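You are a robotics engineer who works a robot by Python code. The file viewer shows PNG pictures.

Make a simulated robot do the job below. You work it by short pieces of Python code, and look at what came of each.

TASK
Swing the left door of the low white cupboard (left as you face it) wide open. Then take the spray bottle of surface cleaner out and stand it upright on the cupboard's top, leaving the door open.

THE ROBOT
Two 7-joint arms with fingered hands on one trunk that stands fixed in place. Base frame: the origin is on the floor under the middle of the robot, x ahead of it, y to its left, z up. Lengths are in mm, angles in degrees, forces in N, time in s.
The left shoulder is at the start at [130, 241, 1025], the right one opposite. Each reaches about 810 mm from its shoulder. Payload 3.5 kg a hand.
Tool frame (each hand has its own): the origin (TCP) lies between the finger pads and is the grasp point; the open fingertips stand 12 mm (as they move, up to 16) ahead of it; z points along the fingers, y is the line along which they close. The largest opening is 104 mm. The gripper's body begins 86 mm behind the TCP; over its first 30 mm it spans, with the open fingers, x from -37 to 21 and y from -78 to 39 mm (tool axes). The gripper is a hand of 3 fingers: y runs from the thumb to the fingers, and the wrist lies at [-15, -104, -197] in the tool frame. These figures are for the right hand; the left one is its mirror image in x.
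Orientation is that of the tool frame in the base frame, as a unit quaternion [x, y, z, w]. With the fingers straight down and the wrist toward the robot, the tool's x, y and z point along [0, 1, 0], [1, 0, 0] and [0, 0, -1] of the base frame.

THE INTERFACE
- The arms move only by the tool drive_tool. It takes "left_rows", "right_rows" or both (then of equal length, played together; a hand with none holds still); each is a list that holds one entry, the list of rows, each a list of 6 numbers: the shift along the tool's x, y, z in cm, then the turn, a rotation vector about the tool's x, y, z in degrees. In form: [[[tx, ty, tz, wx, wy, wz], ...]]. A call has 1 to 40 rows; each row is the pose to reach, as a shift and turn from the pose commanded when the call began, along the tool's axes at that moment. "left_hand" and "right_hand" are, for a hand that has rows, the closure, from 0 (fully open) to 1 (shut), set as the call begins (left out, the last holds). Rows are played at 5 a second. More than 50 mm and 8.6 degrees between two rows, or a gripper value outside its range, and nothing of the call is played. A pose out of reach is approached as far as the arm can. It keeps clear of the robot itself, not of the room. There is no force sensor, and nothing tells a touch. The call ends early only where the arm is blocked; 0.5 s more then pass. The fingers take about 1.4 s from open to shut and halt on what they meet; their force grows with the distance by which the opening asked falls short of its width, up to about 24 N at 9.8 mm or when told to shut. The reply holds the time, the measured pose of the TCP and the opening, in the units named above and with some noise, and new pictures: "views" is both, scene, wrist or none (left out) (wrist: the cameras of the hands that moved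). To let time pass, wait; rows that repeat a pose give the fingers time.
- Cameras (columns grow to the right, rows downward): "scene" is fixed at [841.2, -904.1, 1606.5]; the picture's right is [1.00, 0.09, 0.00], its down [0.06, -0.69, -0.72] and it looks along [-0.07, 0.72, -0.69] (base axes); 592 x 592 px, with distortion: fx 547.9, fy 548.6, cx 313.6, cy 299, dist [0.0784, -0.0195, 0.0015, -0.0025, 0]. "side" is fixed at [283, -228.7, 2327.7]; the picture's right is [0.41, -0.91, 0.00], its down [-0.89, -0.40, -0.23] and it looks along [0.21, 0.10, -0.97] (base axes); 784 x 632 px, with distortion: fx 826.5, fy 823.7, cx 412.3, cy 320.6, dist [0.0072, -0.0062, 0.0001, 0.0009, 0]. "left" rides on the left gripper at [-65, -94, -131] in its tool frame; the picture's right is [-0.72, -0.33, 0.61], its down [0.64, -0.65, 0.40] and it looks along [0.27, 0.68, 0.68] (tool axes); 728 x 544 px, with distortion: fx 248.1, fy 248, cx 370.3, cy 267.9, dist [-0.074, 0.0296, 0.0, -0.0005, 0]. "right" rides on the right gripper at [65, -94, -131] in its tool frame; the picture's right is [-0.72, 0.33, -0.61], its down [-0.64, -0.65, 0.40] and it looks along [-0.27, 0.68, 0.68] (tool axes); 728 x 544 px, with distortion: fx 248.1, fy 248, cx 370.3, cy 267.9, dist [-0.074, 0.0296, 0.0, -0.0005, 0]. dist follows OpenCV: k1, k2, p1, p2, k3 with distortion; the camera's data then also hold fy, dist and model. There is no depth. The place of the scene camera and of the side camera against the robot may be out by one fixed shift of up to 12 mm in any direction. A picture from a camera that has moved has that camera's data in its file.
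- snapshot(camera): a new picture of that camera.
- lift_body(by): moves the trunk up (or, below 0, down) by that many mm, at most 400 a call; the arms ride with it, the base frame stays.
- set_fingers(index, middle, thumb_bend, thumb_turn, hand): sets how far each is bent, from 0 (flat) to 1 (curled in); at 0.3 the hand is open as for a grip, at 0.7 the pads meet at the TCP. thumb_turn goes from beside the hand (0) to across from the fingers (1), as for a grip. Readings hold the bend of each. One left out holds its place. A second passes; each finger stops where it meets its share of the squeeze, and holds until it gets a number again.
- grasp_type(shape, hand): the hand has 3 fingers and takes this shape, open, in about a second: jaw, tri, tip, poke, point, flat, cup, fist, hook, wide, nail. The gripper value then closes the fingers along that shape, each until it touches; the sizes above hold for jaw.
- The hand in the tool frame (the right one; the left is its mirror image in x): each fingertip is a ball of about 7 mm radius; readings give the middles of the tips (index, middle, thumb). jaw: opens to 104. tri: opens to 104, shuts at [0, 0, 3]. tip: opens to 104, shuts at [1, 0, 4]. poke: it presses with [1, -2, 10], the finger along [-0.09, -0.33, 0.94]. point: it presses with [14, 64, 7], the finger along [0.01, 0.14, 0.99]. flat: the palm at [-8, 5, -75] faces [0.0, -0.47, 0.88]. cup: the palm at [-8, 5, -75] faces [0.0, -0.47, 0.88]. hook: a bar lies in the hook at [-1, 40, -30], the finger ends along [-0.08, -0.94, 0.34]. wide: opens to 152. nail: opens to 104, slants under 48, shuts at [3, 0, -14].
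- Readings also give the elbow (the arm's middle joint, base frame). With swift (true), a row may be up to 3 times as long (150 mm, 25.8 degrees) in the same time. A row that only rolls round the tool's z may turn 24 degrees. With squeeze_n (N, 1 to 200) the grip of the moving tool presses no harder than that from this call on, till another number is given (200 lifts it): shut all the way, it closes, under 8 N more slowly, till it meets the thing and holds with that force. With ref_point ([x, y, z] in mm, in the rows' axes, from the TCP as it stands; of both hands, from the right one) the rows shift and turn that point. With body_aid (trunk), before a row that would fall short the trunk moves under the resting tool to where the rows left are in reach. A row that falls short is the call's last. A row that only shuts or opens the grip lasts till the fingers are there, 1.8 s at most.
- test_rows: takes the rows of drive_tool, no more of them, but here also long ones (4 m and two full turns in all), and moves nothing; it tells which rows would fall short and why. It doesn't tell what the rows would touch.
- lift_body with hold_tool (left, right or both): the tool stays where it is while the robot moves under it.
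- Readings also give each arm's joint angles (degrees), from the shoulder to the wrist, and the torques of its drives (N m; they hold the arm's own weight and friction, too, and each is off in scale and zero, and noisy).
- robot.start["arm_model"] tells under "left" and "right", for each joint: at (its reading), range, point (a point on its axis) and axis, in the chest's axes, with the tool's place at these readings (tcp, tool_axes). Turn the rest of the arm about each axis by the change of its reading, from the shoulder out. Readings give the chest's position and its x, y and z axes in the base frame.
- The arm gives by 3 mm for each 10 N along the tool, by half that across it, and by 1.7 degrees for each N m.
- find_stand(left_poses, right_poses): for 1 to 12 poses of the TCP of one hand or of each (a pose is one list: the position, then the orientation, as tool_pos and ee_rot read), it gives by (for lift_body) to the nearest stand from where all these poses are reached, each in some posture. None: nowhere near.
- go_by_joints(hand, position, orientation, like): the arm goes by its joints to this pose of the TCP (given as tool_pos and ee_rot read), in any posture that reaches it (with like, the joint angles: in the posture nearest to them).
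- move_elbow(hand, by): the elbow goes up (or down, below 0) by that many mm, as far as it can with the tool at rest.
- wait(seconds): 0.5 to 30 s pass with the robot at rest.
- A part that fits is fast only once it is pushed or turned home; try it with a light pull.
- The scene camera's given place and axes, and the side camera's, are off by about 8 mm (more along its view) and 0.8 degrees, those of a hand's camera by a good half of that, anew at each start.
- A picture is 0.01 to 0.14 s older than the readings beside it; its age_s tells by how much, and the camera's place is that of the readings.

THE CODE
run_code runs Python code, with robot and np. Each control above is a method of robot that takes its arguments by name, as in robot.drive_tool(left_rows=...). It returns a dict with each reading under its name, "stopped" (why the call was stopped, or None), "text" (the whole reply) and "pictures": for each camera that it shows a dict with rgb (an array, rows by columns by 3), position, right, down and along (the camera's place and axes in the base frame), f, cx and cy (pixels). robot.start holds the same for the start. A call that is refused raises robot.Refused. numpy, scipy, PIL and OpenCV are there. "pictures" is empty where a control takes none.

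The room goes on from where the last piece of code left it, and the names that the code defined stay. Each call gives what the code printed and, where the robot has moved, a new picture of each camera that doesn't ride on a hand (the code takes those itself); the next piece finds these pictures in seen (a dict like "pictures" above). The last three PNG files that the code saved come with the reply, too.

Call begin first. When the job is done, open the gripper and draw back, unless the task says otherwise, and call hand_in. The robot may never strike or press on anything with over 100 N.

Request:
begin()

```text
The code runs in /workdir/runs/start0.
time_s: 0.0
left_tool_pos: [385.1, 376.9, 1049.4]
left_ee_rot: [0.708, 0.706, 0.0, -0.001]
left_opening: 103.9
left_shape: jaw
left_bend: [0.3, 0.3, 0.3, 0.97]
left_fingertips: [[-5.1, 58.5, 2.9], [11.0, 59.1, 4.6], [-0.2, -58.7, 1.1]]
left_joint angles: [34.3, 90.8, 39.1, 127.7, 102.1, -104.1, 39.5]
left_joint torques: [3.67, 10.18, 4.3, -1.65, -0.16, 0.58, 0.18]
left_elbow: [146.6, 542.7, 1051.1]
right_tool_pos: [545.3, -51.9, 1101.6]
right_ee_rot: [0.707, 0.707, 0.0, -0.001]
right_opening: 103.6
right_shape: jaw
right_bend: [0.3, 0.3, 0.3, 0.97]
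right_fingertips: [[5.9, 57.9, 2.6], [-11.5, 59.2, 3.7], [-0.2, -59.7, 2.2]]
right_joint angles: [126.9, 14.5, -59.1, 90.7, 71.0, -115.2, 67.1]
right_joint torques: [17.44, 0.84, 3.67, -0.36, -0.51, 0.19, 0.11]
right_elbow: [405.7, -291.8, 1135.5]
trunk travel left (down, up): [-125.0, 629.0]
chest position: [111.5, -0.2, 1031.1]
chest axes: [[0.9513, -0.0002, -0.3082], [0.0002, 1.0, 0.0], [0.3082, -0.0001, 0.9513]]
at 0 s; pictures: scene, side
```

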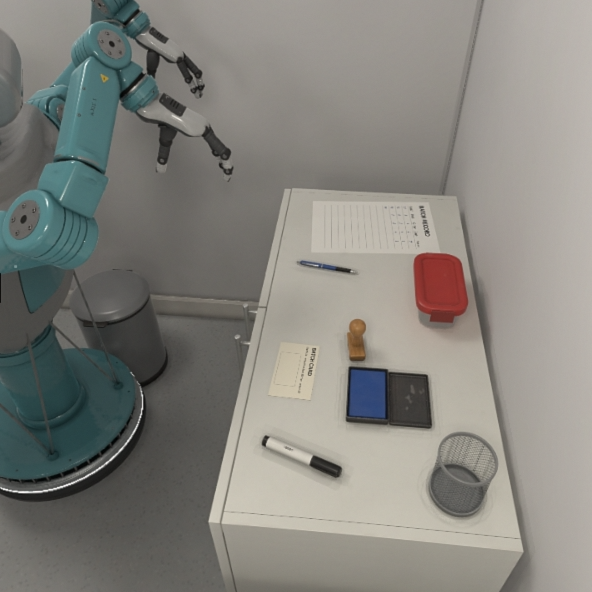

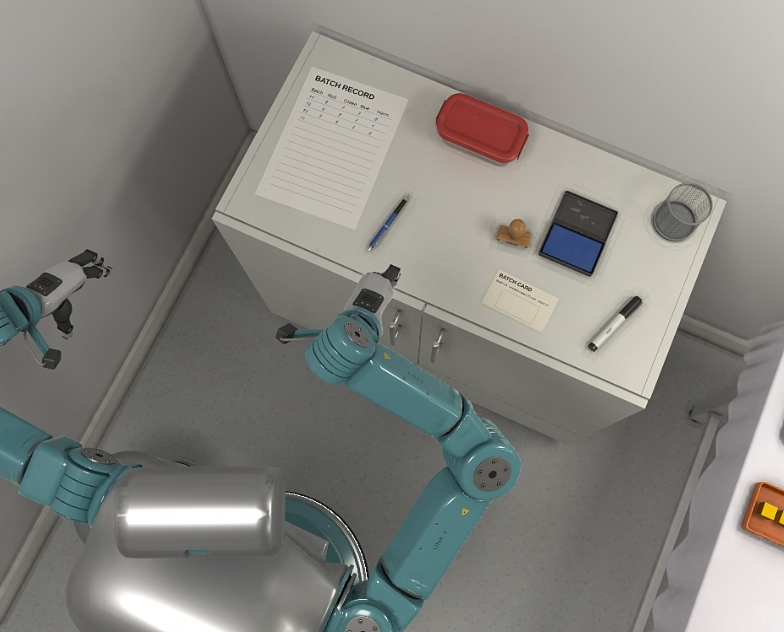

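```python
import json
from PIL import Image
s=robot.start
print(s.keys())
print(s['arm_model'])
for k,v in s['pictures'].items():
    print(k,{a:b for a,b in v.items() if a!='rgb'})
L=robot.snapshot(camera='left'); R=robot.snapshot(camera='right')
print(L.keys()); print(L['text'])
for r in (L,R):
    for k,v in r['pictures'].items():
        print(k,{a:b for a,b in v.items() if a!='rgb'})
        Image.fromarray(v['rgb']).save(k+'.png')
```

```text
dict_keys(['stopped', 'text', 'time_s', 'left_tool_pos', 'left_ee_rot', 'left_opening', 'left_shape', 'left_bend', 'left_fingertips', 'left_joint angles', 'left_joint torques', 'left_elbow', 'right_tool_pos', 'right_ee_rot', 'right_opening', 'right_shape', 'right_bend', 'right_fingertips', 'right_joint angles', 'right_joint torques', 'right_elbow', 'trunk travel left (down, up)', 'chest position', 'chest axes', 'pictures', 'arm_model'])
{'left': {'at': [34.27, 90.77, 39.14, 127.67, 102.11, -104.06, 39.54], 'range': [[-66.0, 170.0], [-23.0, 147.0], [-147.0, 147.0], [2.0, 144.0], [-164.0, 164.0], [-115.0, 115.0], [-172.0, 172.0]], 'point': [[20.0, 173.5, 0.0], [20.0, 240.5, 0.0], [19.3, 331.0, 1.0], [25.9, 541.9, 30.9], [51.3, 509.4, 114.9], [95.0, 392.5, 257.3], [140.0, 392.5, 225.7]], 'axis': [[0.0, -1.0, 0.0], [0.8264, 0.0, 0.5632], [0.0075, -0.9999, -0.011], [0.9584, 0.0104, -0.2853], [-0.2305, 0.6177, -0.7519], [-0.3657, -0.771, -0.5213], [-0.8187, 0.0001, 0.5742]], 'slides': [False, False, False, False, False, False, False], 'tcp': [255.1, 377.4, 101.8], 'tool_axes': [[0.0002, 1.0, 0.0001], [0.9513, -0.0003, 0.3083], [0.3083, 0.0, -0.9513]]}, 'right': {'at': [126.91, 14.47, -59.12, 90.67, 70.99, -115.17, 67.1], 'range': [[-66.0, 170.0], [-23.0, 147.0], [-147.0, 147.0], [2.0, 144.0], [-164.0, 164.0], [-115.0, 115.0], [-172.0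, 172.0]], 'point': [[20.0, -173.5, 0.0], [20.0, -240.5, 0.0], [90.1, -263.1, 52.6], [249.6, -292.0, 190.9], [258.8, -224.6, 255.2], [231.2, -66.7, 356.0], [276.2, -66.8, 324.4]], 'axis': [[0.0, -1.0, 0.0], [0.6006, 0.0, -0.7996], [0.7742, -0.2499, 0.5815], [-0.618, -0.497, 0.6092], [-0.1459, 0.8339, 0.5323], [0.5291, -0.3889, 0.7542], [0.8186, -0.0001, -0.5744]], 'slides': [False, False, False, False, False, False, False], 'tcp': [391.3, -51.7, 200.5], 'tool_axes': [[-0.0001, 1.0, -0.0003], [0.9514, 0.0002, 0.3081], [0.3081, -0.0002, -0.9514]]}}
scene {'position': array([ 841.2, -904.1, 1606.5]), 'right': array([0.9956, 0.0941, 0.    ]), 'down': array([ 0.0649, -0.6863, -0.7244]), 'along': array([-0.0682,  0.7212, -0.6894]), 'f': 547.9, 'cx': 313.6, 'cy': 299.0, 'fy': 548.6, 'dist': array([ 0.0784, -0.0195,  0.0015, -0.0025,  0.    ]), 'model': 'radial', 'age_s': 0.103}
right {'position': array([ 450.8,   14.3, 1233.2]), 'right': array([ 0.3279, -0.7191,  0.6126]), 'down': array([-0.6521, -0.6415, -0.404 ]), 'along': array([ 0.6836, -0.267 , -0.6793]), 'f': 248.1, 'cx': 370.3, 'cy': 267.9, 'fy': 248.0, 'dist': array([-0.074 ,  0.0296,  0.    , -0.0005,  0.    ]), 'model': 'radial', 'age_s': 0.073}
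left {'position': array([ 291.3,  312.6, 1179.7]), 'right': array([-0.3244, -0.7194, -0.6143]), 'down': array([-0.6529,  0.6402, -0.4049]), 'along': array([ 0.6844,  0.2697, -0.6774]), 'f': 248.1, 'cx': 370.3, 'cy': 267.9, 'fy': 248.0, 'dist': array([-0.074 ,  0.0296,  0.    , -0.0005,  0.    ]), 'model': 'radial', 'age_s': 0.101}
side {'position': array([ 283. , -228.7, 2327.7]), 'right': array([ 0.4131, -0.9107,  0.    ]), 'down': array([-0.8862, -0.4019, -0.2306]), 'along': array([ 0.21  ,  0.0952, -0.9731]), 'f': 826.5, 'cx': 412.3, 'cy': 320.6, 'fy': 823.7, 'dist': array([ 0.0072, -0.0062,  0.0001,  0.0009,  0.    ]), 'model': 'radial', 'age_s': 0.094}
dict_keys(['stopped', 'text', 'taken', 'pictures'])
taken
left {'position': array([ 291.3,  312.6, 1179.7]), 'right': array([-0.3244, -0.7194, -0.6143]), 'down': array([-0.6529,  0.6402, -0.4049]), 'along': array([ 0.6844,  0.2697, -0.6774]), 'f': 248.1, 'cx': 370.3, 'cy': 267.9, 'fy': 248.0, 'dist': array([-0.074 ,  0.0296,  0.    , -0.0005,  0.    ]), 'model': 'radial', 'age_s': 0.101}
right {'position': array([ 450.8,   14.3, 1233.2]), 'right': array([ 0.3279, -0.7191,  0.6126]), 'down': array([-0.6521, -0.6415, -0.404 ]), 'along': array([ 0.6836, -0.267 , -0.6793]), 'f': 248.1, 'cx': 370.3, 'cy': 267.9, 'fy': 248.0, 'dist': array([-0.074 ,  0.0296,  0.    , -0.0005,  0.    ]), 'model': 'radial', 'age_s': 0.073}
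at 0 s; pictures: left.png, right.png
```

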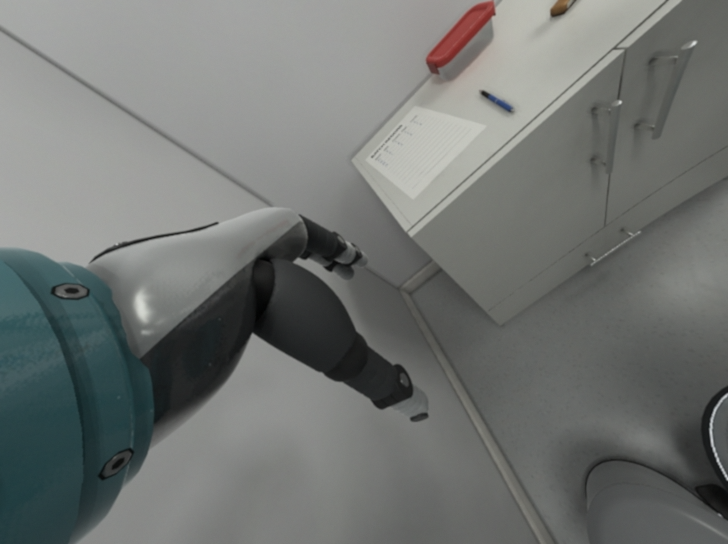

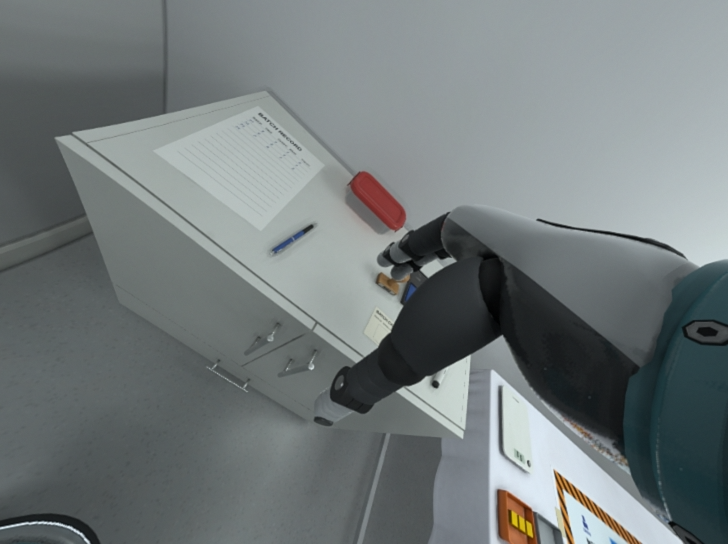

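```python
import cv2
from scipy.spatial.transform import Rotation as Rot
np.set_printoptions(precision=1,suppress=True)
def K(c): return np.array([[c['f'],0,c['cx']],[0,c.get('fy',c['f']),c['cy']],[0,0,1.]])
def Rc(c):
    M=np.array([c['right'],c['down'],c['along']],float)
    u,_,vt=np.linalg.svd(M); return u@vt
def ray(c,uv):
    p=cv2.undistortPointsIter(np.array([[uv]],float),K(c),np.array(c['dist'],float),None,None,(3,100,1e-9))[0,0]
    d=Rc(c).T@np.array([p[0],p[1],1]); return np.array(c['position'],float),d/np.linalg.norm(d)
def proj(c,P):
    P=np.atleast_2d(np.array(P,float)); q=(P-c['position'])@Rc(c).T
    return cv2.projectPoints(q,np.zeros(3),np.zeros(3),K(c),np.array(c['dist'],float))[0][:,0]
def tri(*obs):
    A=np.zeros((3,3));b=np.zeros(3);rs=[]
    for c,uv in obs:
        o,d=ray(c,uv);M=np.eye(3)-np.outer(d,d);A+=M;b+=M@o;rs.append((o,M))
    p=np.linalg.solve(A,b)
    return p,np.array([np.linalg.norm(M@(p-o)) for o,M in rs])
def onplane(c,uv,ax,val):
    o,d=ray(c,uv);return o+d*(val-o[ax])/d[ax]
from PIL import ImageDraw
def crop(c,box,name,sc=4,grid=20,pts=None,gain=1):
    x0,y0,x1,y1=box
    a=np.clip(c['rgb'].astype(float)*gain,0,255).astype(np.uint8)
    im=Image.fromarray(a).crop(box).resize(((x1-x0)*sc,(y1-y0)*sc),Image.BICUBIC)
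    d=ImageDraw.Draw(im)
    for x in range((x0//grid+1)*grid,x1,grid):
        X=(x-x0+.5)*sc; d.line([(X,0),(X,8)],fill='yellow'); d.text((X+2,8),str(x),fill='yellow')
    for y in range((y0//grid+1)*grid,y1,grid):
        Y=(y-y0+.5)*sc; d.line([(0,Y),(8,Y)],fill='yellow'); d.text((10,Y-4),str(y),fill='yellow')
    if pts is not None:
        for u,v in proj(c,pts):
            X=(u-x0+.5)*sc;Y=(v-y0+.5)*sc; d.ellipse([X-2,Y-2,X+2,Y+2],outline='red')
    im.save(name+'.png')
P0=s['pictures']
crop(P0['left'],(540,0,728,280),'a',4)
crop(P0['right'],(190,290,350,410),'b',6)
crop(P0['side'],(360,280,480,380),'c',8)
sc,si,l0,r0=P0['scene'],P0['side'],P0['left'],P0['right']
print('front-left top',tri((sc,(285,189)),(si,(213,219)),(l0,(408,233)),(r0,(55,138))))
print('back-left top',tri((sc,(457,196)),(si,(316,32)),(l0,(352,160)),(r0,(266,91))))
print('front-right top',tri((sc,(209,521)),(si,(645,407)),(r0,(463,438))))
print('back-right top',tri((sc,(523,551)),(si,(726,199))))
print('middle',tri((sc,(258,307)),(si,(422,310)),(l0,(624,50)),(r0,(312,330))))
```

```text
front-left top (array([645.7, 348. , 818.6]), array([ 9.2, 13. ,  9.5,  3.9]))
back-left top (array([1092.4,  346.4,  817.6]), array([ 5.5, 10.6,  1.9,  8.7]))
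front-right top (array([ 646.7, -548. ,  812.4]), array([ 9.8, 13.7,  9.6]))
back-right top (array([1107.1, -541.3,  781.6]), array([5.2, 5.2]))
middle (array([646.3, -97.6, 810.5]), array([ 6.6, 13.1,  3.3,  7.5]))
at 0 s; pictures: a.png, b.png, c.png
```

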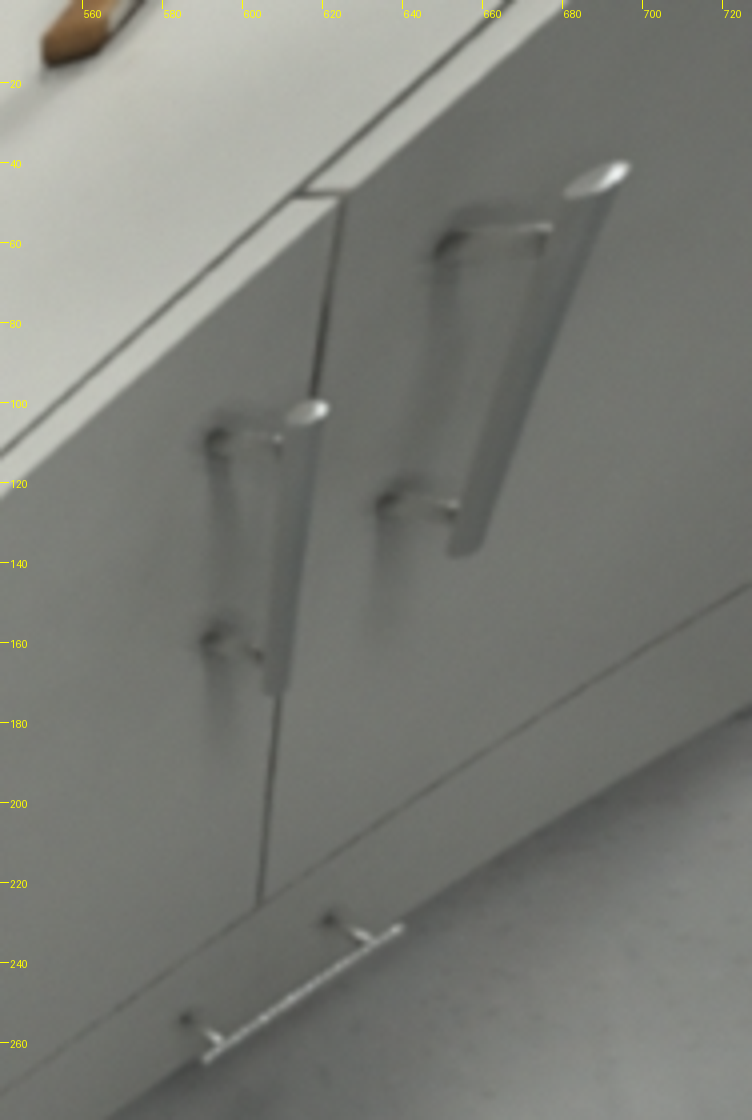

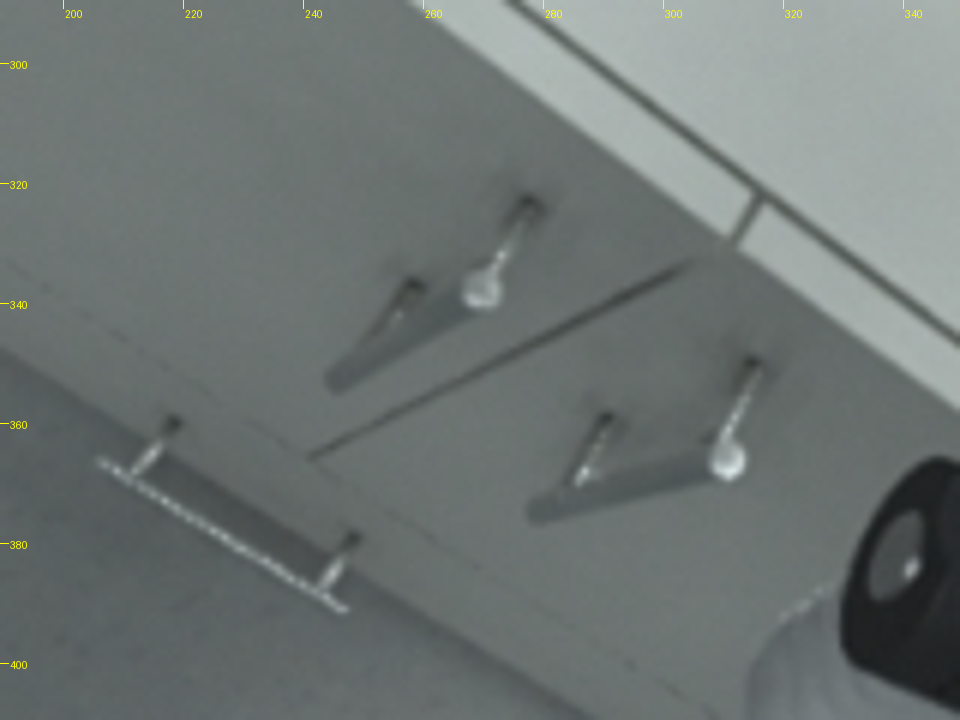

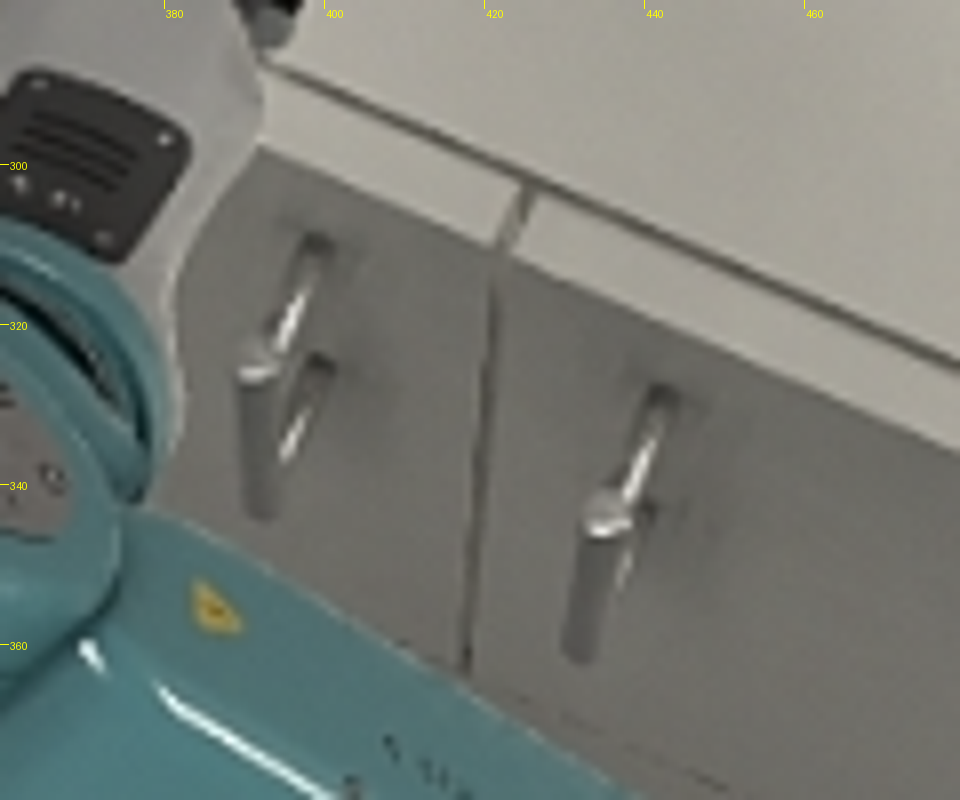

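```python
print('Lh top',tri((l0,(616,102)),(r0,(269.7,337.5)),(si,(391.5,324.5)),(sc,(245,307))))
print('Lh top',tri((l0,(616,102)),(r0,(269.7,337.5))))
print('Lh bot',tri((l0,(608,172)),(r0,(245,353)),(si,(392,343))))
print('Lh bot',tri((l0,(608,172)),(r0,(245,353))))
print('Lpost top',tri((l0,(593.5,109)),(r0,(277.5,324)),(si,(399,310))))
print('Lpost bot',tri((l0,(592,158.5)),(r0,(258,337)),(si,(399.5,325))))
print('Rh top',tri((l0,(689,44)),(r0,(310.7,366)),(si,(435.5,343.5)),(sc,(237,337))))
print('Rh top',tri((l0,(689,44)),(r0,(310.7,366))))
print('door bottom mid',tri((l0,(604.3,226)),(r0,(241,366)),(si,(417.5,364))))
print('door top mid',tri((l0,(626,48)),(r0,(311,331))))
print('drawer',tri((l0,(591,264.5)),(r0,(205.5,366.5))),tri((l0,(640,231)),(r0,(247,391))))
print('bottom left',tri((l0,(500,325)),(r0,(120,303))))
print(onplane(l0,(500,325),2,0),onplane(r0,(120,303),2,0))
print('wall floor corner',onplane(l0,(403,290),2,0),onplane(l0,(545,543),2,0), onplane(si,(252,132),2,60),onplane(si,(90,430),2,60))
print('bin',onplane(l0,(620,462),2,300),onplane(sc,(110,295),2,300),tri((sc,(110,295)),(l0,(660,520))))
print('base',onplane(sc,(145,400),2,60),onplane(si,(320,495),2,60),onplane(si,(365,560),2,60))
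crop(P0['scene'],(0,230,300,530),'a',3)
crop(P0['left'],(330,100,560,380),'b',4)
```

```text
Lh top (array([607.2, -52. , 765.4]), array([ 6.7,  5.6, 14.5,  8.4]))
Lh top (array([610.5, -53.6, 771.2]), array([0.2, 0.2]))
Lh bot (array([598. , -44.8, 619.6]), array([4.2, 8.4, 8.6]))
Lh bot (array([609.2, -52.4, 601.7]), array([0.5, 0.5]))
Lpost top (array([635.5, -45.7, 765.1]), array([3.8, 8.2, 6.9]))
Lpost bot (array([634.8, -45. , 642. ]), array([3.7, 8.2, 7.7]))
Rh top (array([ 606.8, -145.1,  767. ]), array([ 4.5,  6.2, 13.8,  7.3]))
Rh top (array([ 611.6, -149.8,  767.6]), array([0.1, 0.1]))
door bottom mid (array([634.2, -91.3, 306.8]), array([ 4.9, 11.1, 11.1]))
door top mid (array([ 649.5, -102.5,  811.5]), array([0.6, 0.6]))
drawer (array([608.2, -16.5, 177.3]), array([0.6, 0.6])) (array([ 611.3, -187.2,  169.9]), array([0.7, 0.7]))
bottom left (array([653.5, 349. ,  64.1]), array([0.5, 0.5]))
[673.9 350.8   0. ] [665.1 367.6   0. ]
wall floor corner [1157.3  656.8    0. ] [ 66.  668.3   0. ] [1102.9  668.    60. ] [127.7 668.3  60. ]
bin [191.3 332.3 300. ] [ 12.4 417.2 300. ] (array([102.1, 333.9, 390. ]), array([32.4, 32.4]))
base [165.2 165.4  60. ] [230.4  19.6  60. ] [ 128.  -161.9   60. ]
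at 0 s; pictures: a.png, b.png
```

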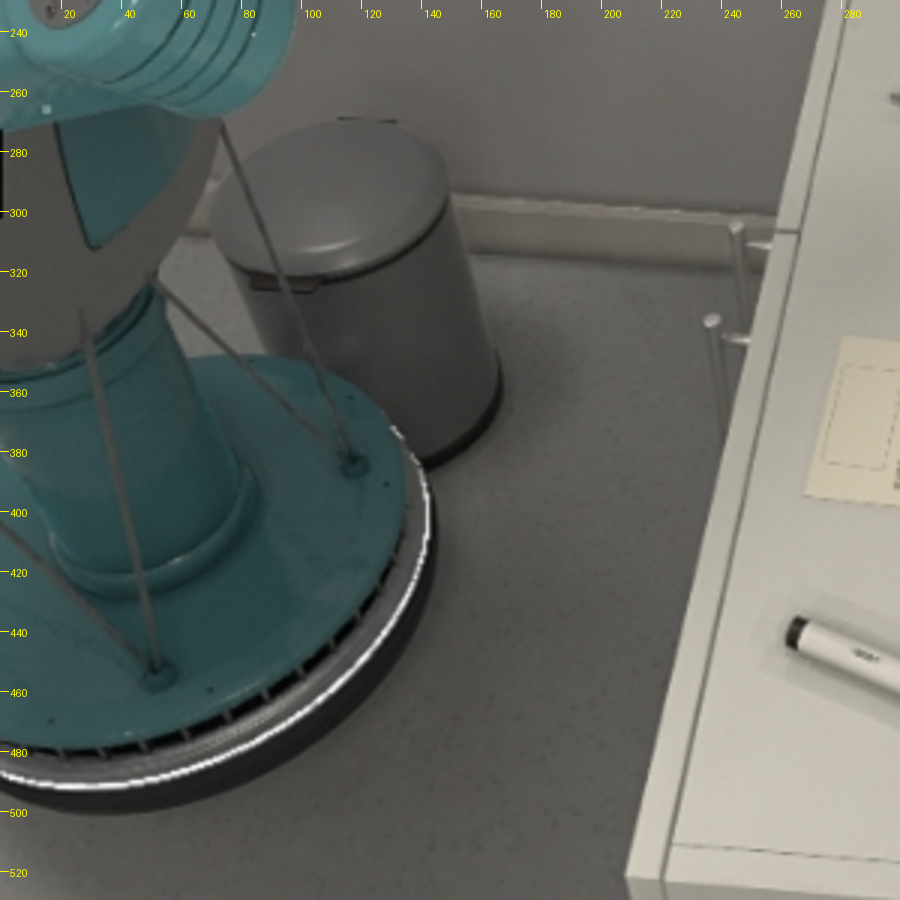

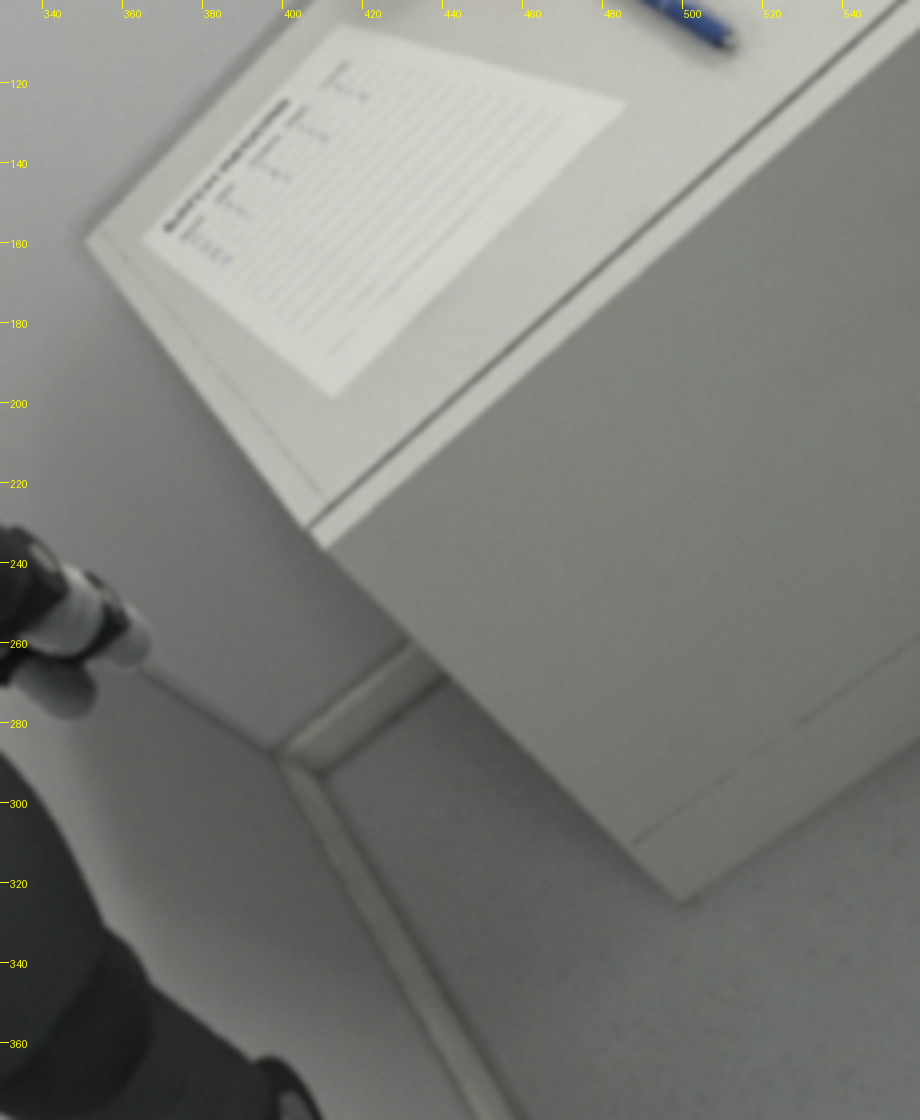

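```python
from scipy.optimize import least_squares
AM=s['arm_model']
last=dict(s)
def chest(r=None):
    r=r or last
    A=np.array(r['chest axes']).T;u,_,vt=np.linalg.svd(A)
    return np.array(r['chest position']),u@vt
def fk(h,q,ch=None):
    m=AM[h];cp,cR=ch or chest()
    R=cR.copy();t=cp.copy();pts=[]
    for i in range(7):
        a=np.array(m['axis'][i]);a=a/np.linalg.norm(a);p=np.array(m['point'][i])
        pts.append(R@p+t)
        th=np.radians(q[i]-m['at'][i]);Kx=np.array([[0,-a[2],a[1]],[a[2],0,-a[0]],[-a[1],a[0],0]])
        Ri=np.eye(3)+np.sin(th)*Kx+(1-np.cos(th))*Kx@Kx
        t=t+R@(p-Ri@p);R=R@Ri
    return R@np.array(m['tcp'])+t,R@np.array(m['tool_axes']).T,np.array(pts)
def ik(h,p,R,q0,ch=None,w=0.02,mar=3,elb=None):
    rg=np.array(AM[h]['range']);lo=rg[:,0]+mar;hi=rg[:,1]-mar
    q0=np.clip(q0,lo+.1,hi-.1)
    def f(q):
        pp,RR,pts=fk(h,q,ch)
        e=[pp-p,Rot.from_matrix(RR@R.T).as_rotvec()*300,w*(q-q0)]
        if elb is not None: e.append(0.02*(pts[3]-elb))
        return np.concatenate(e)
    r=least_squares(f,q0,bounds=(lo,hi),max_nfev=60)
    return r.x,np.linalg.norm(r.fun[:6])
def ori(psi,phi,h='left',roll=0):
    a,b=np.radians([psi,phi])
    z=np.array([np.cos(b)*np.cos(a),np.cos(b)*np.sin(a),-np.sin(b)])
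    y=np.array([-np.sin(a),np.cos(a),0])*(1 if h=='left' else -1)
    return np.array([np.cross(y,z),y,z]).T@Rot.from_euler('z',roll,degrees=True).as_matrix()
def quat(R): return list(Rot.from_matrix(R).as_quat())
print(fk('left',s['left_joint angles']))
HG=np.array([657.,345.]);H0=np.array([610.,-53.])
def hpos(th,z,H=None):
    a=np.radians(-th);M=np.array([[np.cos(a),-np.sin(a)],[np.sin(a),np.cos(a)]])
    return np.r_[HG+M@((H0 if H is None else H)-HG),z]
import time
t0=time.time()
for phi in (15,35,55):
  for rel in (0,25):
    print('phi',phi,'rel',rel)
    q=np.array([30,30,0,60,0,0,0.])
    for th in (0,20,40,60,80,100):
        q,e=ik('left',hpos(th,700),ori(-th+rel*th/100,phi),q)
        pts=fk('left',q)[2]
        print(th,q,round(e,1),'elb',pts[3],'wr',pts[5])
print(time.time()-t0)
print(onplane(sc,(74,270),1,0),onplane(sc,(52,322),1,0),onplane(si,(190,460),2,1000))
```

```text
(array([ 385.5,  377.2, 1049.2]), array([[ 0.,  1., -0.],
       [ 1., -0.,  0.],
       [ 0., -0., -1.]]), array([[ 130.6,  173.3, 1024.9],
       [ 130.6,  240.3, 1024.9],
       [ 130.2,  330.8, 1026.2],
       [ 145.7,  541.7, 1052.7],
       [ 195.8,  509.1, 1124.7],
       [ 281.2,  392. , 1246.6],
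       [ 314.3,  392.1, 1202.6]]))
phi 15 rel 0
0 [ 62.3 -20.  -89.6  49.7 154.2 107.2  10.3] 14.6 elb [322.2 110.  829.6] wr [ 409.4 -141.2  742.3]
20 [ 44.8   4.4 -93.   97.8 128.7 112.   -6.2] 0.0 elb [265.9 234.8 753.8] wr [258.3 -44.5 736.5]
40 [  43.5   32.1 -113.5  126.1  115.1  106.6   -2.8] 0.0 elb [236.7 378.1 776.8] wr [149.1 115.4 736.5]
60 [  50.6   67.9 -134.   130.3   89.3   82.7   20.7] 0.0 elb [185.3 512.  902.5] wr [101.2 302.9 736.5]
80 [  51.8   93.7 -124.1  108.7   49.5   67.7   68.6] 0.0 elb [ 119.6  542.9 1012.4] wr [120.3 495.5 736.5]
100 [  60.    85.3 -121.3   63.9   26.7   92.9  100.9] 0.0 elb [152.4 538.9 978.4] wr [204.2 670.  736.5]
phi 15 rel 25
0 [ 62.3 -20.  -89.6  49.7 154.2 107.2  10.3] 14.6 elb [322.2 110.  829.6] wr [ 409.4 -141.2  742.3]
20 [ 40.    0.8 -87.5  93.7 123.5 112.   -8.3] 0.0 elb [245.2 215.9 745.5] wr [261.9 -63.4 736.5]
40 [  35.    26.4 -104.7  122.1  112.   111.8   -7. ] 0.0 elb [206.4 349.7 752.7] wr [144.6  77.2 736.5]
60 [  36.2   59.2 -123.1  131.    94.6   98.3   12.3] 0.0 elb [170.6 487.  853.6] wr [ 77.5 250.4 736.5]
80 [  38.2   88.7 -122.8  116.4   71.5   80.3   50.2] 0.0 elb [126.8 541.3 990.4] wr [ 69.3 438.4 736.5]
100 [  43.1   91.9 -115.8   81.3   51.1   85.    88.7] 0.0 elb [ 126.1  542.7 1005.2] wr [122.1 621.2 736.5]
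phi 35 rel 0
0 [  61.9  -20.   -74.2   56.3  -23.2 -108.6  169. ] 11.0 elb [326.3 111.1 833.1] wr [ 435.4 -145.1  804.4]
20 [  38.2    1.2  -78.   105.2  -45.9 -112.   148.4] 0.0 elb [240.8 218.2 743.5] wr [281.1 -52.8 800.8]
40 [  32.3   31.9  -94.7  136.9  -52.8 -104.7  149. ] 0.0 elb [195.4 375.5 761.6] wr [167.7  99.8 800.8]
60 [-44.5  61.3 -24.2 141.  -79.9 -41.2 169. ] 16.3 elb [  5.2 499.4 930. ] wr [110.  286.5 781.5]
80 [-61.3  33.7  37.1 124.3 -45.   38.6 141.6] 0.0 elb [-102.2  422.1  957.2] wr [124.5 471.7 800.8]
100 [-46.9  56.9  39.9  84.3 -35.2  74.7 131.9] 0.0 elb [  4.8 503.1 941.6] wr [200.  646.1 800.8]
phi 35 rel 25
0 [  61.9  -20.   -74.2   56.3  -23.2 -108.6  169. ] 11.0 elb [326.3 111.1 833.1] wr [ 435.4 -145.1  804.4]
20 [  34.2   -3.2  -73.8  101.3  -51.7 -112.   147.2] 0.0 elb [222.2 196.  739.5] wr [285.3 -69.7 800.8]
40 [  25.4   24.3  -88.7  132.6  -58.5 -110.4  146.6] 0.0 elb [168.5 338.4 740.7] wr [165.6  65.  800.8]
60 [  9.7  63.8 -91.6 141.  -75.  -85.1 169. ] 17.5 elb [107.1 498.2 867.6] wr [ 88.9 233.  779.9]
80 [-63.   19.1  33.2 131.8 -49.2  25.1 144.8] 0.0 elb [-142.   354.1  957.2] wr [ 81.4 417.4 800.8]
100 [-52.8  40.   46.8  98.7 -37.4  55.6 142.3] 0.0 elb [-68.4 450.3 934.7] wr [128.3 597.8 800.8]
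phi 55 rel 0
0 [  80.5  -20.   -87.4   51.8   20.9 -110.1  169. ] 10.7 elb [374. 110. 900.] wr [ 479.5 -145.4  855.6]
20 [  76.1    4.6  -96.6  101.6   17.8 -112.   169. ] 60.8 elb [386.1 236.  862.1] wr [364.4 -42.  838. ]
40 [  21.4   20.5  -74.5  140.3  -44.4 -112.   116.7] 0.0 elb [155.6 320.  733.6] wr [202.   71.  852.9]
60 [  3.3  67.8 -77.3 141.  -62.  -70.1 149.4] 66.2 elb [101.3 509.1 888. ] wr [117.2 252.6 776.9]
80 [  94.2  133.2 -136.3  139.8  -46.     5.9  136.4] 0.0 elb [ -60.8  473.9 1050.3] wr [132.3 427.6 853. ]
100 [ 104.9  122.9 -123.4  103.3  -34.5   50.3  123.4] 0.0 elb [ -13.7  506.7 1016.9] wr [192.2 602.1 853. ]
phi 55 rel 25
0 [  80.5  -20.   -87.4   51.8   20.9 -110.1  169. ] 10.7 elb [374. 110. 900.] wr [ 479.5 -145.4  855.6]
20 [  73.5    2.9  -93.9   96.8   16.3 -112.   169. ] 74.2 elb [379.2 226.7 852.3] wr [376.5 -52.4 831. ]
40 [  12.9   11.5  -68.6  135.8  -55.3 -112.   113.7] 0.0 elb [114.4 274.4 724.3] wr [204.3  42.7 852.9]
60 [ -7.4  50.1 -69.3 141.  -64.4 -85.2 139.9] 62.0 elb [ 48.3 454.5 827. ] wr [105.1 183.8 784.1]
80 [  91.4  131.7 -144.   141.   -71.1  -14.1  169. ] 24.4 elb [ -56.4  476.7 1056.2] wr [107.7 405.9 840.8]
100 [ 110.9  138.6 -126.1  115.6  -49.1   34.2  146.3] 0.0 elb [-79.3 457.1 997.2] wr [139.9 554.6 853. ]
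4.599932432174683
[210.9   0.  784.6] [100.8   0.  605.1] [ 216.   128.4 1000. ]
at 0 s; pictures: none, as the robot has not moved
```

```python
from scipy.spatial.transform import Slerp
def meas(h,r=None):
    r=r or last
    return np.array(r[h+'_tool_pos'],float),Rot.from_quat(r[h+'_ee_rot']).as_matrix()
cmd={h:meas(h) for h in('left','right')}
def upd(r):
    for k,v in r.items():
        if k not in('pictures',): last[k]=v
    return r
def sync(h=None):
    for k in ([h] if h else ['left','right']): cmd[k]=meas(k)
def show(h):
    p,R=meas(h);c=cmd[h]
    print(h,'t',last['time_s'],'stop',last['stopped'],'pos',p,'err',p-c[0],'rot err',np.degrees(Rot.from_matrix(R@c[1].T).as_rotvec()),'open',last[h+'_opening'])
    print('   q',last[h+'_joint angles'],'elb',last[h+'_elbow'],'tq',last[h+'_joint torques'],'chest',last['chest position'])
def interp(a,b,step=30,ang=6):
    n=int(max(1,np.ceil(np.linalg.norm(b[0]-a[0])/step),np.ceil(np.degrees(Rot.from_matrix(a[1].T@b[1]).magnitude())/ang)))
    sl=Slerp([0,1],Rot.from_matrix([a[1],b[1]]))
    return [(a[0]+(b[0]-a[0])*k/n,sl(k/n).as_matrix()) for k in range(1,n+1)]
def torows(h,poses):
    p0,R0=cmd[h]
    return [[float(x) for x in np.r_[R0.T@(p-p0)/10,np.degrees(Rot.from_matrix(R0.T@R).as_rotvec())]] for p,R in poses]
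def path(h,wps,step=30,ang=6):
    cur=cmd[h];out=[]
    for p,R in wps:
        nx=(np.array(p,float) if p is not None else cur[0],R if R is not None else cur[1]);out+=interp(cur,nx,step,ang);cur=nx
    return out
def play(h,poses,grip=None,quiet=False,**kw):
    for i in range(0,len(poses),40):
        ch=poses[i:i+40]
        a={h+'_rows':[torows(h,ch)]}
        if grip is not None: a[h+'_hand']=grip
        r=upd(robot.drive_tool(**a,**kw))
        cmd[h]=ch[-1]
        if r['stopped']:
            print('STOPPED',r['text']); show(h); sync(h); return r
    if not quiet: show(h)
    return r
def move(h,p=None,R=None,grip=None,step=30,ang=6,**kw): return play(h,path(h,[(p,R)],step,ang),grip,**kw)
def test(h,poses):
    r=robot.test_rows(**{h+'_rows':[torows(h,poses)]});print(r['text']);return r
def snap(cam,name=None,gain=1):
    c=robot.snapshot(camera=cam)['pictures'][cam]
    if name: Image.fromarray(np.clip(c['rgb']*float(gain),0,255).astype(np.uint8)).save(name+'.png')
    return c
ps=path('right',[((420,-370,1100),None)])
test('right',ps)
r=play('right',ps)
print(r['text'])
r=upd(robot.lift_body(by=80));print(r['text']);sync()
```

```text
every row is in reach
right fingertips at the last pose, as now bent (base frame): [[478.0, -364.0, 1097.0], [479.0, -381.0, 1096.0], [361.0, -370.0, 1098.0]]
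right t 2.9 stop None pos [ 420.8 -370.6 1098.8] err [ 0.8 -0.6 -1.2] rot err [ 0.1 -0.1  0.2] open 103.6
   q [144.8, 77.9, -69.1, 115.5, 99.3, -108.6, 39.1] elb [196.7, -530.6, 1087.9] tq [8.39, -5.08, 2.8, -1.43, -0.39, 0.29, 0.18] chest [111.4, -0.1, 1031.5]
time_s: 2.9
left_tool_pos: [385.2, 377.0, 1049.3]
left_ee_rot: [0.708, 0.706, 0.0, -0.001]
left_opening: 103.9
left_shape: jaw
left_bend: [0.3, 0.3, 0.3, 0.97]
left_fingertips: [[-5.1, 58.5, 2.9], [11.0, 59.1, 4.6], [-0.2, -58.7, 1.1]]
left_joint angles: [34.3, 90.7, 39.1, 127.7, 102.0, -104.0, 39.5]
left_joint torques: [3.56, 10.88, 4.28, -1.57, -0.15, 0.55, 0.15]
left_elbow: [146.6, 542.7, 1051.1]
right_tool_pos: [420.8, -370.6, 1098.8]
right_ee_rot: [0.706, 0.708, 0.001, -0.001]
right_opening: 103.6
right_shape: jaw
right_bend: [0.3, 0.3, 0.3, 0.97]
right_fingertips: [[5.9, 57.9, 2.6], [-11.5, 59.2, 3.7], [-0.2, -59.7, 2.2]]
right_joint angles: [144.8, 77.9, -69.1, 115.5, 99.3, -108.6, 39.1]
right_joint torques: [8.39, -5.08, 2.8, -1.43, -0.39, 0.29, 0.18]
right_elbow: [196.7, -530.6, 1087.9]
right joints allow a turn about the tool's z of: [30.0, -90.0]
trunk travel left (down, up): [-125.0, 629.0]
chest position: [111.4, -0.1, 1031.5]
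chest axes: [[0.9514, -0.0001, -0.3079], [0.0, 1.0, -0.0002], [0.3079, 0.0001, 0.9514]]
time_s: 4.5
left_tool_pos: [386.7, 378.4, 1128.1]
left_ee_rot: [0.708, 0.706, 0.001, -0.001]
left_opening: 103.9
left_shape: jaw
left_bend: [0.3, 0.3, 0.3, 0.97]
left_fingertips: [[-5.1, 58.5, 2.9], [11.0, 59.1, 4.6], [-0.2, -58.7, 1.1]]
left_joint angles: [38.3, 100.0, 19.6, 123.8, 102.5, -91.1, 36.6]
left_joint torques: [4.51, 10.2, 5.3, -2.2, 0.01, 0.47, 0.14]
left_elbow: [95.8, 535.4, 1170.8]
right_tool_pos: [420.8, -370.1, 1178.0]
right_ee_rot: [0.707, 0.707, 0.0, -0.002]
right_opening: 103.6
right_shape: jaw
right_bend: [0.3, 0.3, 0.3, 0.97]
right_fingertips: [[5.9, 57.9, 2.6], [-11.5, 59.2, 3.7], [-0.2, -59.7, 2.2]]
right_joint angles: [114.6, 69.4, -42.2, 110.8, 90.4, -115.5, 37.9]
right_joint torques: [10.89, -1.3, 2.98, -0.86, -0.17, 0.29, 0.1]
right_elbow: [215.4, -517.2, 1149.0]
trunk travel left (down, up): [-205.0, 549.0]
chest position: [79.8, 0.3, 1108.0]
chest axes: [[0.9754, 0.0, -0.2202], [0.0, 1.0, 0.0], [0.2202, 0.0, 0.9754]]
at 4 s; pictures: scene, side
```

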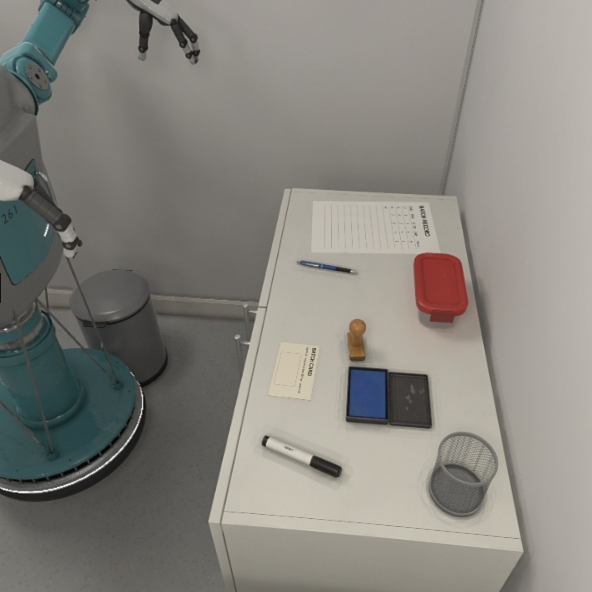

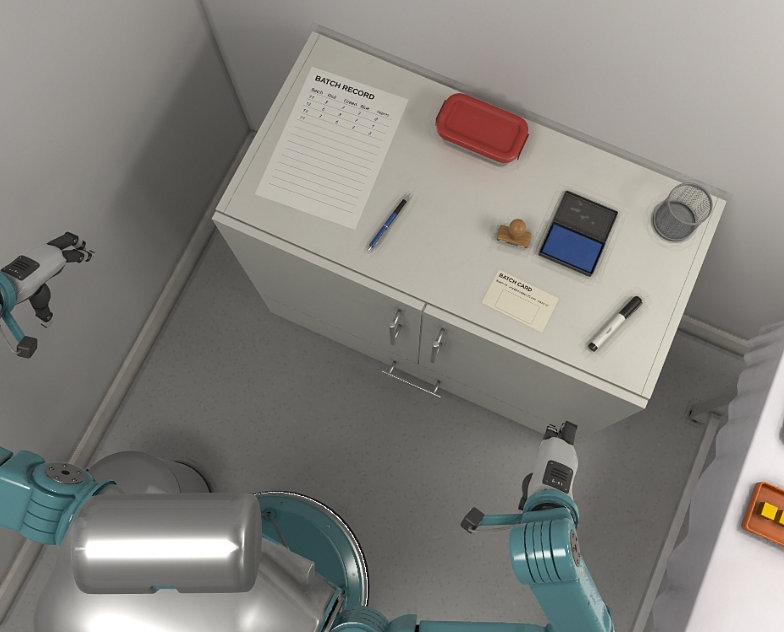

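```python
q=np.array(last['left_joint angles'])
for psi,phi in ((-35,25),(-35,40),(-45,30)):
    print(psi,phi)
    R=ori(psi,phi)
    pre=hpos(0,700)-R[:,2]*110
    q=np.array(last['left_joint angles'])
    ps=path('left',[((450,250,1000),ori(-70,70)),(pre+[0,0,60],R),(pre,R),(hpos(0,700),R)]+[(hpos(t,700),ori(psi-t,phi)) for t in (5,10,15,20)],40,8)
    for i,(p,RR) in enumerate(ps):
        q,e=ik('left',p,RR,q)
        if i%4==0 or i==len(ps)-1:
            pts=fk('left',q)[2];print(p,q,round(e,1),'elb',pts[3],'wr',pts[5])
    test('left',ps)
```

```text
-35 25
[ 399.4  352.7 1102.5] [ 34.7 100.1  18.2 128.7  99.6 -85.2  46.7] 0.0 elb [ 101.4  536.2 1171.2] wr [ 291.4  373.8 1297.3]
[ 450.  250. 1000.] [ -0.1 116.5  23.9 141.   74.8 -54.9 100.2] 5.0 elb [ 157.2  505.6 1239.1] wr [ 329.5  292.4 1182.6]
[484.8 140.7 914. ] [-49.6 140.3  45.6 141.   26.2 -72.7 169. ] 21.2 elb [ 325.7  417.9 1199.6] wr [ 334.8  182.6 1048.3]
[519.6  31.5 828. ] [-63.  144.   59.4 129.6  26.9 -72.8 169. ] 143.9 elb [ 353.5  398.1 1153.2] wr [ 375.   144.6 1036.4]
[555.6 -14.9 731. ] [-63.  144.   53.9 120.7  28.5 -58.  169. ] 234.9 elb [ 353.2  399.3 1150.8] wr [ 415.   164.2 1012. ]
[541.6 -38.8 700. ] [-63.  144.   50.3 121.6  23.2 -50.5 169. ] 244.5 elb [ 353.   400.2 1149.2] wr [408.2 171.9 997.1]
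[476.7 -12.9 700. ] [-63.  144.   46.8 127.9  16.6 -50.9 169. ] 219.4 elb [ 352.6  401.1 1147.8] wr [375.2 173.9 985.9]
left hand would fall short: row 6, 7, 8, 9, 10, 11, 12, 13, 14, 15, 16, 17, 18, 19, 20, 21, 22, 23 (row 6: joint 4 at its end (1 is at the shoulder); short by 19.0 mm and 3.0 degrees; another posture of the arm reaches the last pose; with body_aid the robot looks for a place from which the rows are in reach)
left fingertips at the last pose, as now bent (base frame): [[526.0, 14.0, 706.0], [524.0, 20.0, 690.0], [429.0, -50.0, 701.0]]
-35 40
[ 399.4  352.7 1102.5] [ 34.7 100.1  18.2 128.7  99.6 -85.2  46.7] 0.0 elb [ 101.4  536.2 1171.2] wr [ 291.4  373.8 1297.3]
[ 450.  250. 1000.] [ -0.1 116.5  23.9 141.   74.8 -54.9 100.2] 5.0 elb [ 157.2  505.6 1239.1] wr [ 329.5  292.4 1182.6]
[495.5 122.7 915.4] [-51.6 144.   53.2 140.6  36.4 -79.1 166.2] 0.0 elb [ 338.8  399.5 1199.9] wr [ 331.4  154.9 1063.9]
[541.   -4.7 830.7] [-63.  144.   60.9 127.4  33.5 -70.9 169. ] 146.4 elb [ 353.6  397.8 1154. ] wr [ 386.4  143.  1042.7]
[587.  -36.9 723.6] [-63.  144.   52.  119.2  31.2 -55.7 169. ] 223.2 elb [ 353.1  399.8 1150. ] wr [ 420.6  170.9 1003.7]
[508.6 -27.3 700. ] [-63.  144.   46.2 126.1  21.1 -52.5 169. ] 199.8 elb [ 352.5  401.3 1147.5] wr [382.8 177.4 982.4]
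[476.7 -12.9 700. ] [-63.  144.   44.  129.2  17.3 -52.8 169. ] 184.2 elb [ 352.3  402.  1146.7] wr [366.  180.2 976.5]
left hand would fall short: row 6, 7, 8, 10, 11, 12, 13, 14, 15, 16, 17, 18, 19, 20, 21, 22 (row 6: joint 4 at its end (1 is at the shoulder); short by 10.0 mm and 2.0 degrees; another posture of the arm reaches the last pose; with body_aid the robot looks for a place from which the rows are in reach)
left fingertips at the last pose, as now bent (base frame): [[527.0, 13.0, 705.0], [522.0, 22.0, 691.0], [429.0, -50.0, 701.0]]
-45 30
[ 399.4  352.7 1102.5] [ 34.7 100.1  18.2 128.7  99.6 -85.2  46.7] 0.0 elb [ 101.4  536.2 1171.2] wr [ 291.4  373.8 1297.3]
[ 450.  250. 1000.] [ -0.1 116.5  23.9 141.   74.8 -54.9 100.2] 5.0 elb [ 157.2  505.6 1239.1] wr [ 329.5  292.4 1182.6]
[496.3 132.2 907.5] [-49.1 139.6  43.7 141.   23.3 -68.9 169. ] 5.6 elb [ 322.9  421.2 1200. ] wr [ 335.3  188.8 1044.5]
[542.6  14.4 815. ] [-63.  144.   56.8 125.5  24.5 -62.8 169. ] 138.8 elb [ 353.4  398.6 1152.1] wr [ 393.8  152.6 1025. ]
[587.5 -30.5 718.3] [-63.  144.   50.4 117.7  23.9 -48.7 169. ] 218.2 elb [ 353.   400.2 1149.3] wr [426.6 177.1 997.1]
[508.6 -27.3 700. ] [-63.  144.   45.6 124.5  14.4 -45.5 169. ] 200.8 elb [ 352.5  401.5 1147.3] wr [389.9 180.5 979.7]
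[476.7 -12.9 700. ] [-63.  144.   43.6 127.5  10.7 -45.6 169. ] 188.0 elb [ 352.3  402.1 1146.5] wr [373.7 182.9 973.8]
left hand would fall short: row 6, 7, 8, 9, 11, 12, 13, 14, 15, 16, 17, 18, 19, 20, 21, 22 (row 6: joint 4 at its end (1 is at the shoulder); short by 10.0 mm and 2.0 degrees; another posture of the arm reaches the last pose; with body_aid the robot looks for a place from which the rows are in reach)
left fingertips at the last pose, as now bent (base frame): [[531.0, 5.0, 706.0], [529.0, 12.0, 691.0], [423.0, -42.0, 701.0]]
at 4 s; pictures: scene, side
```

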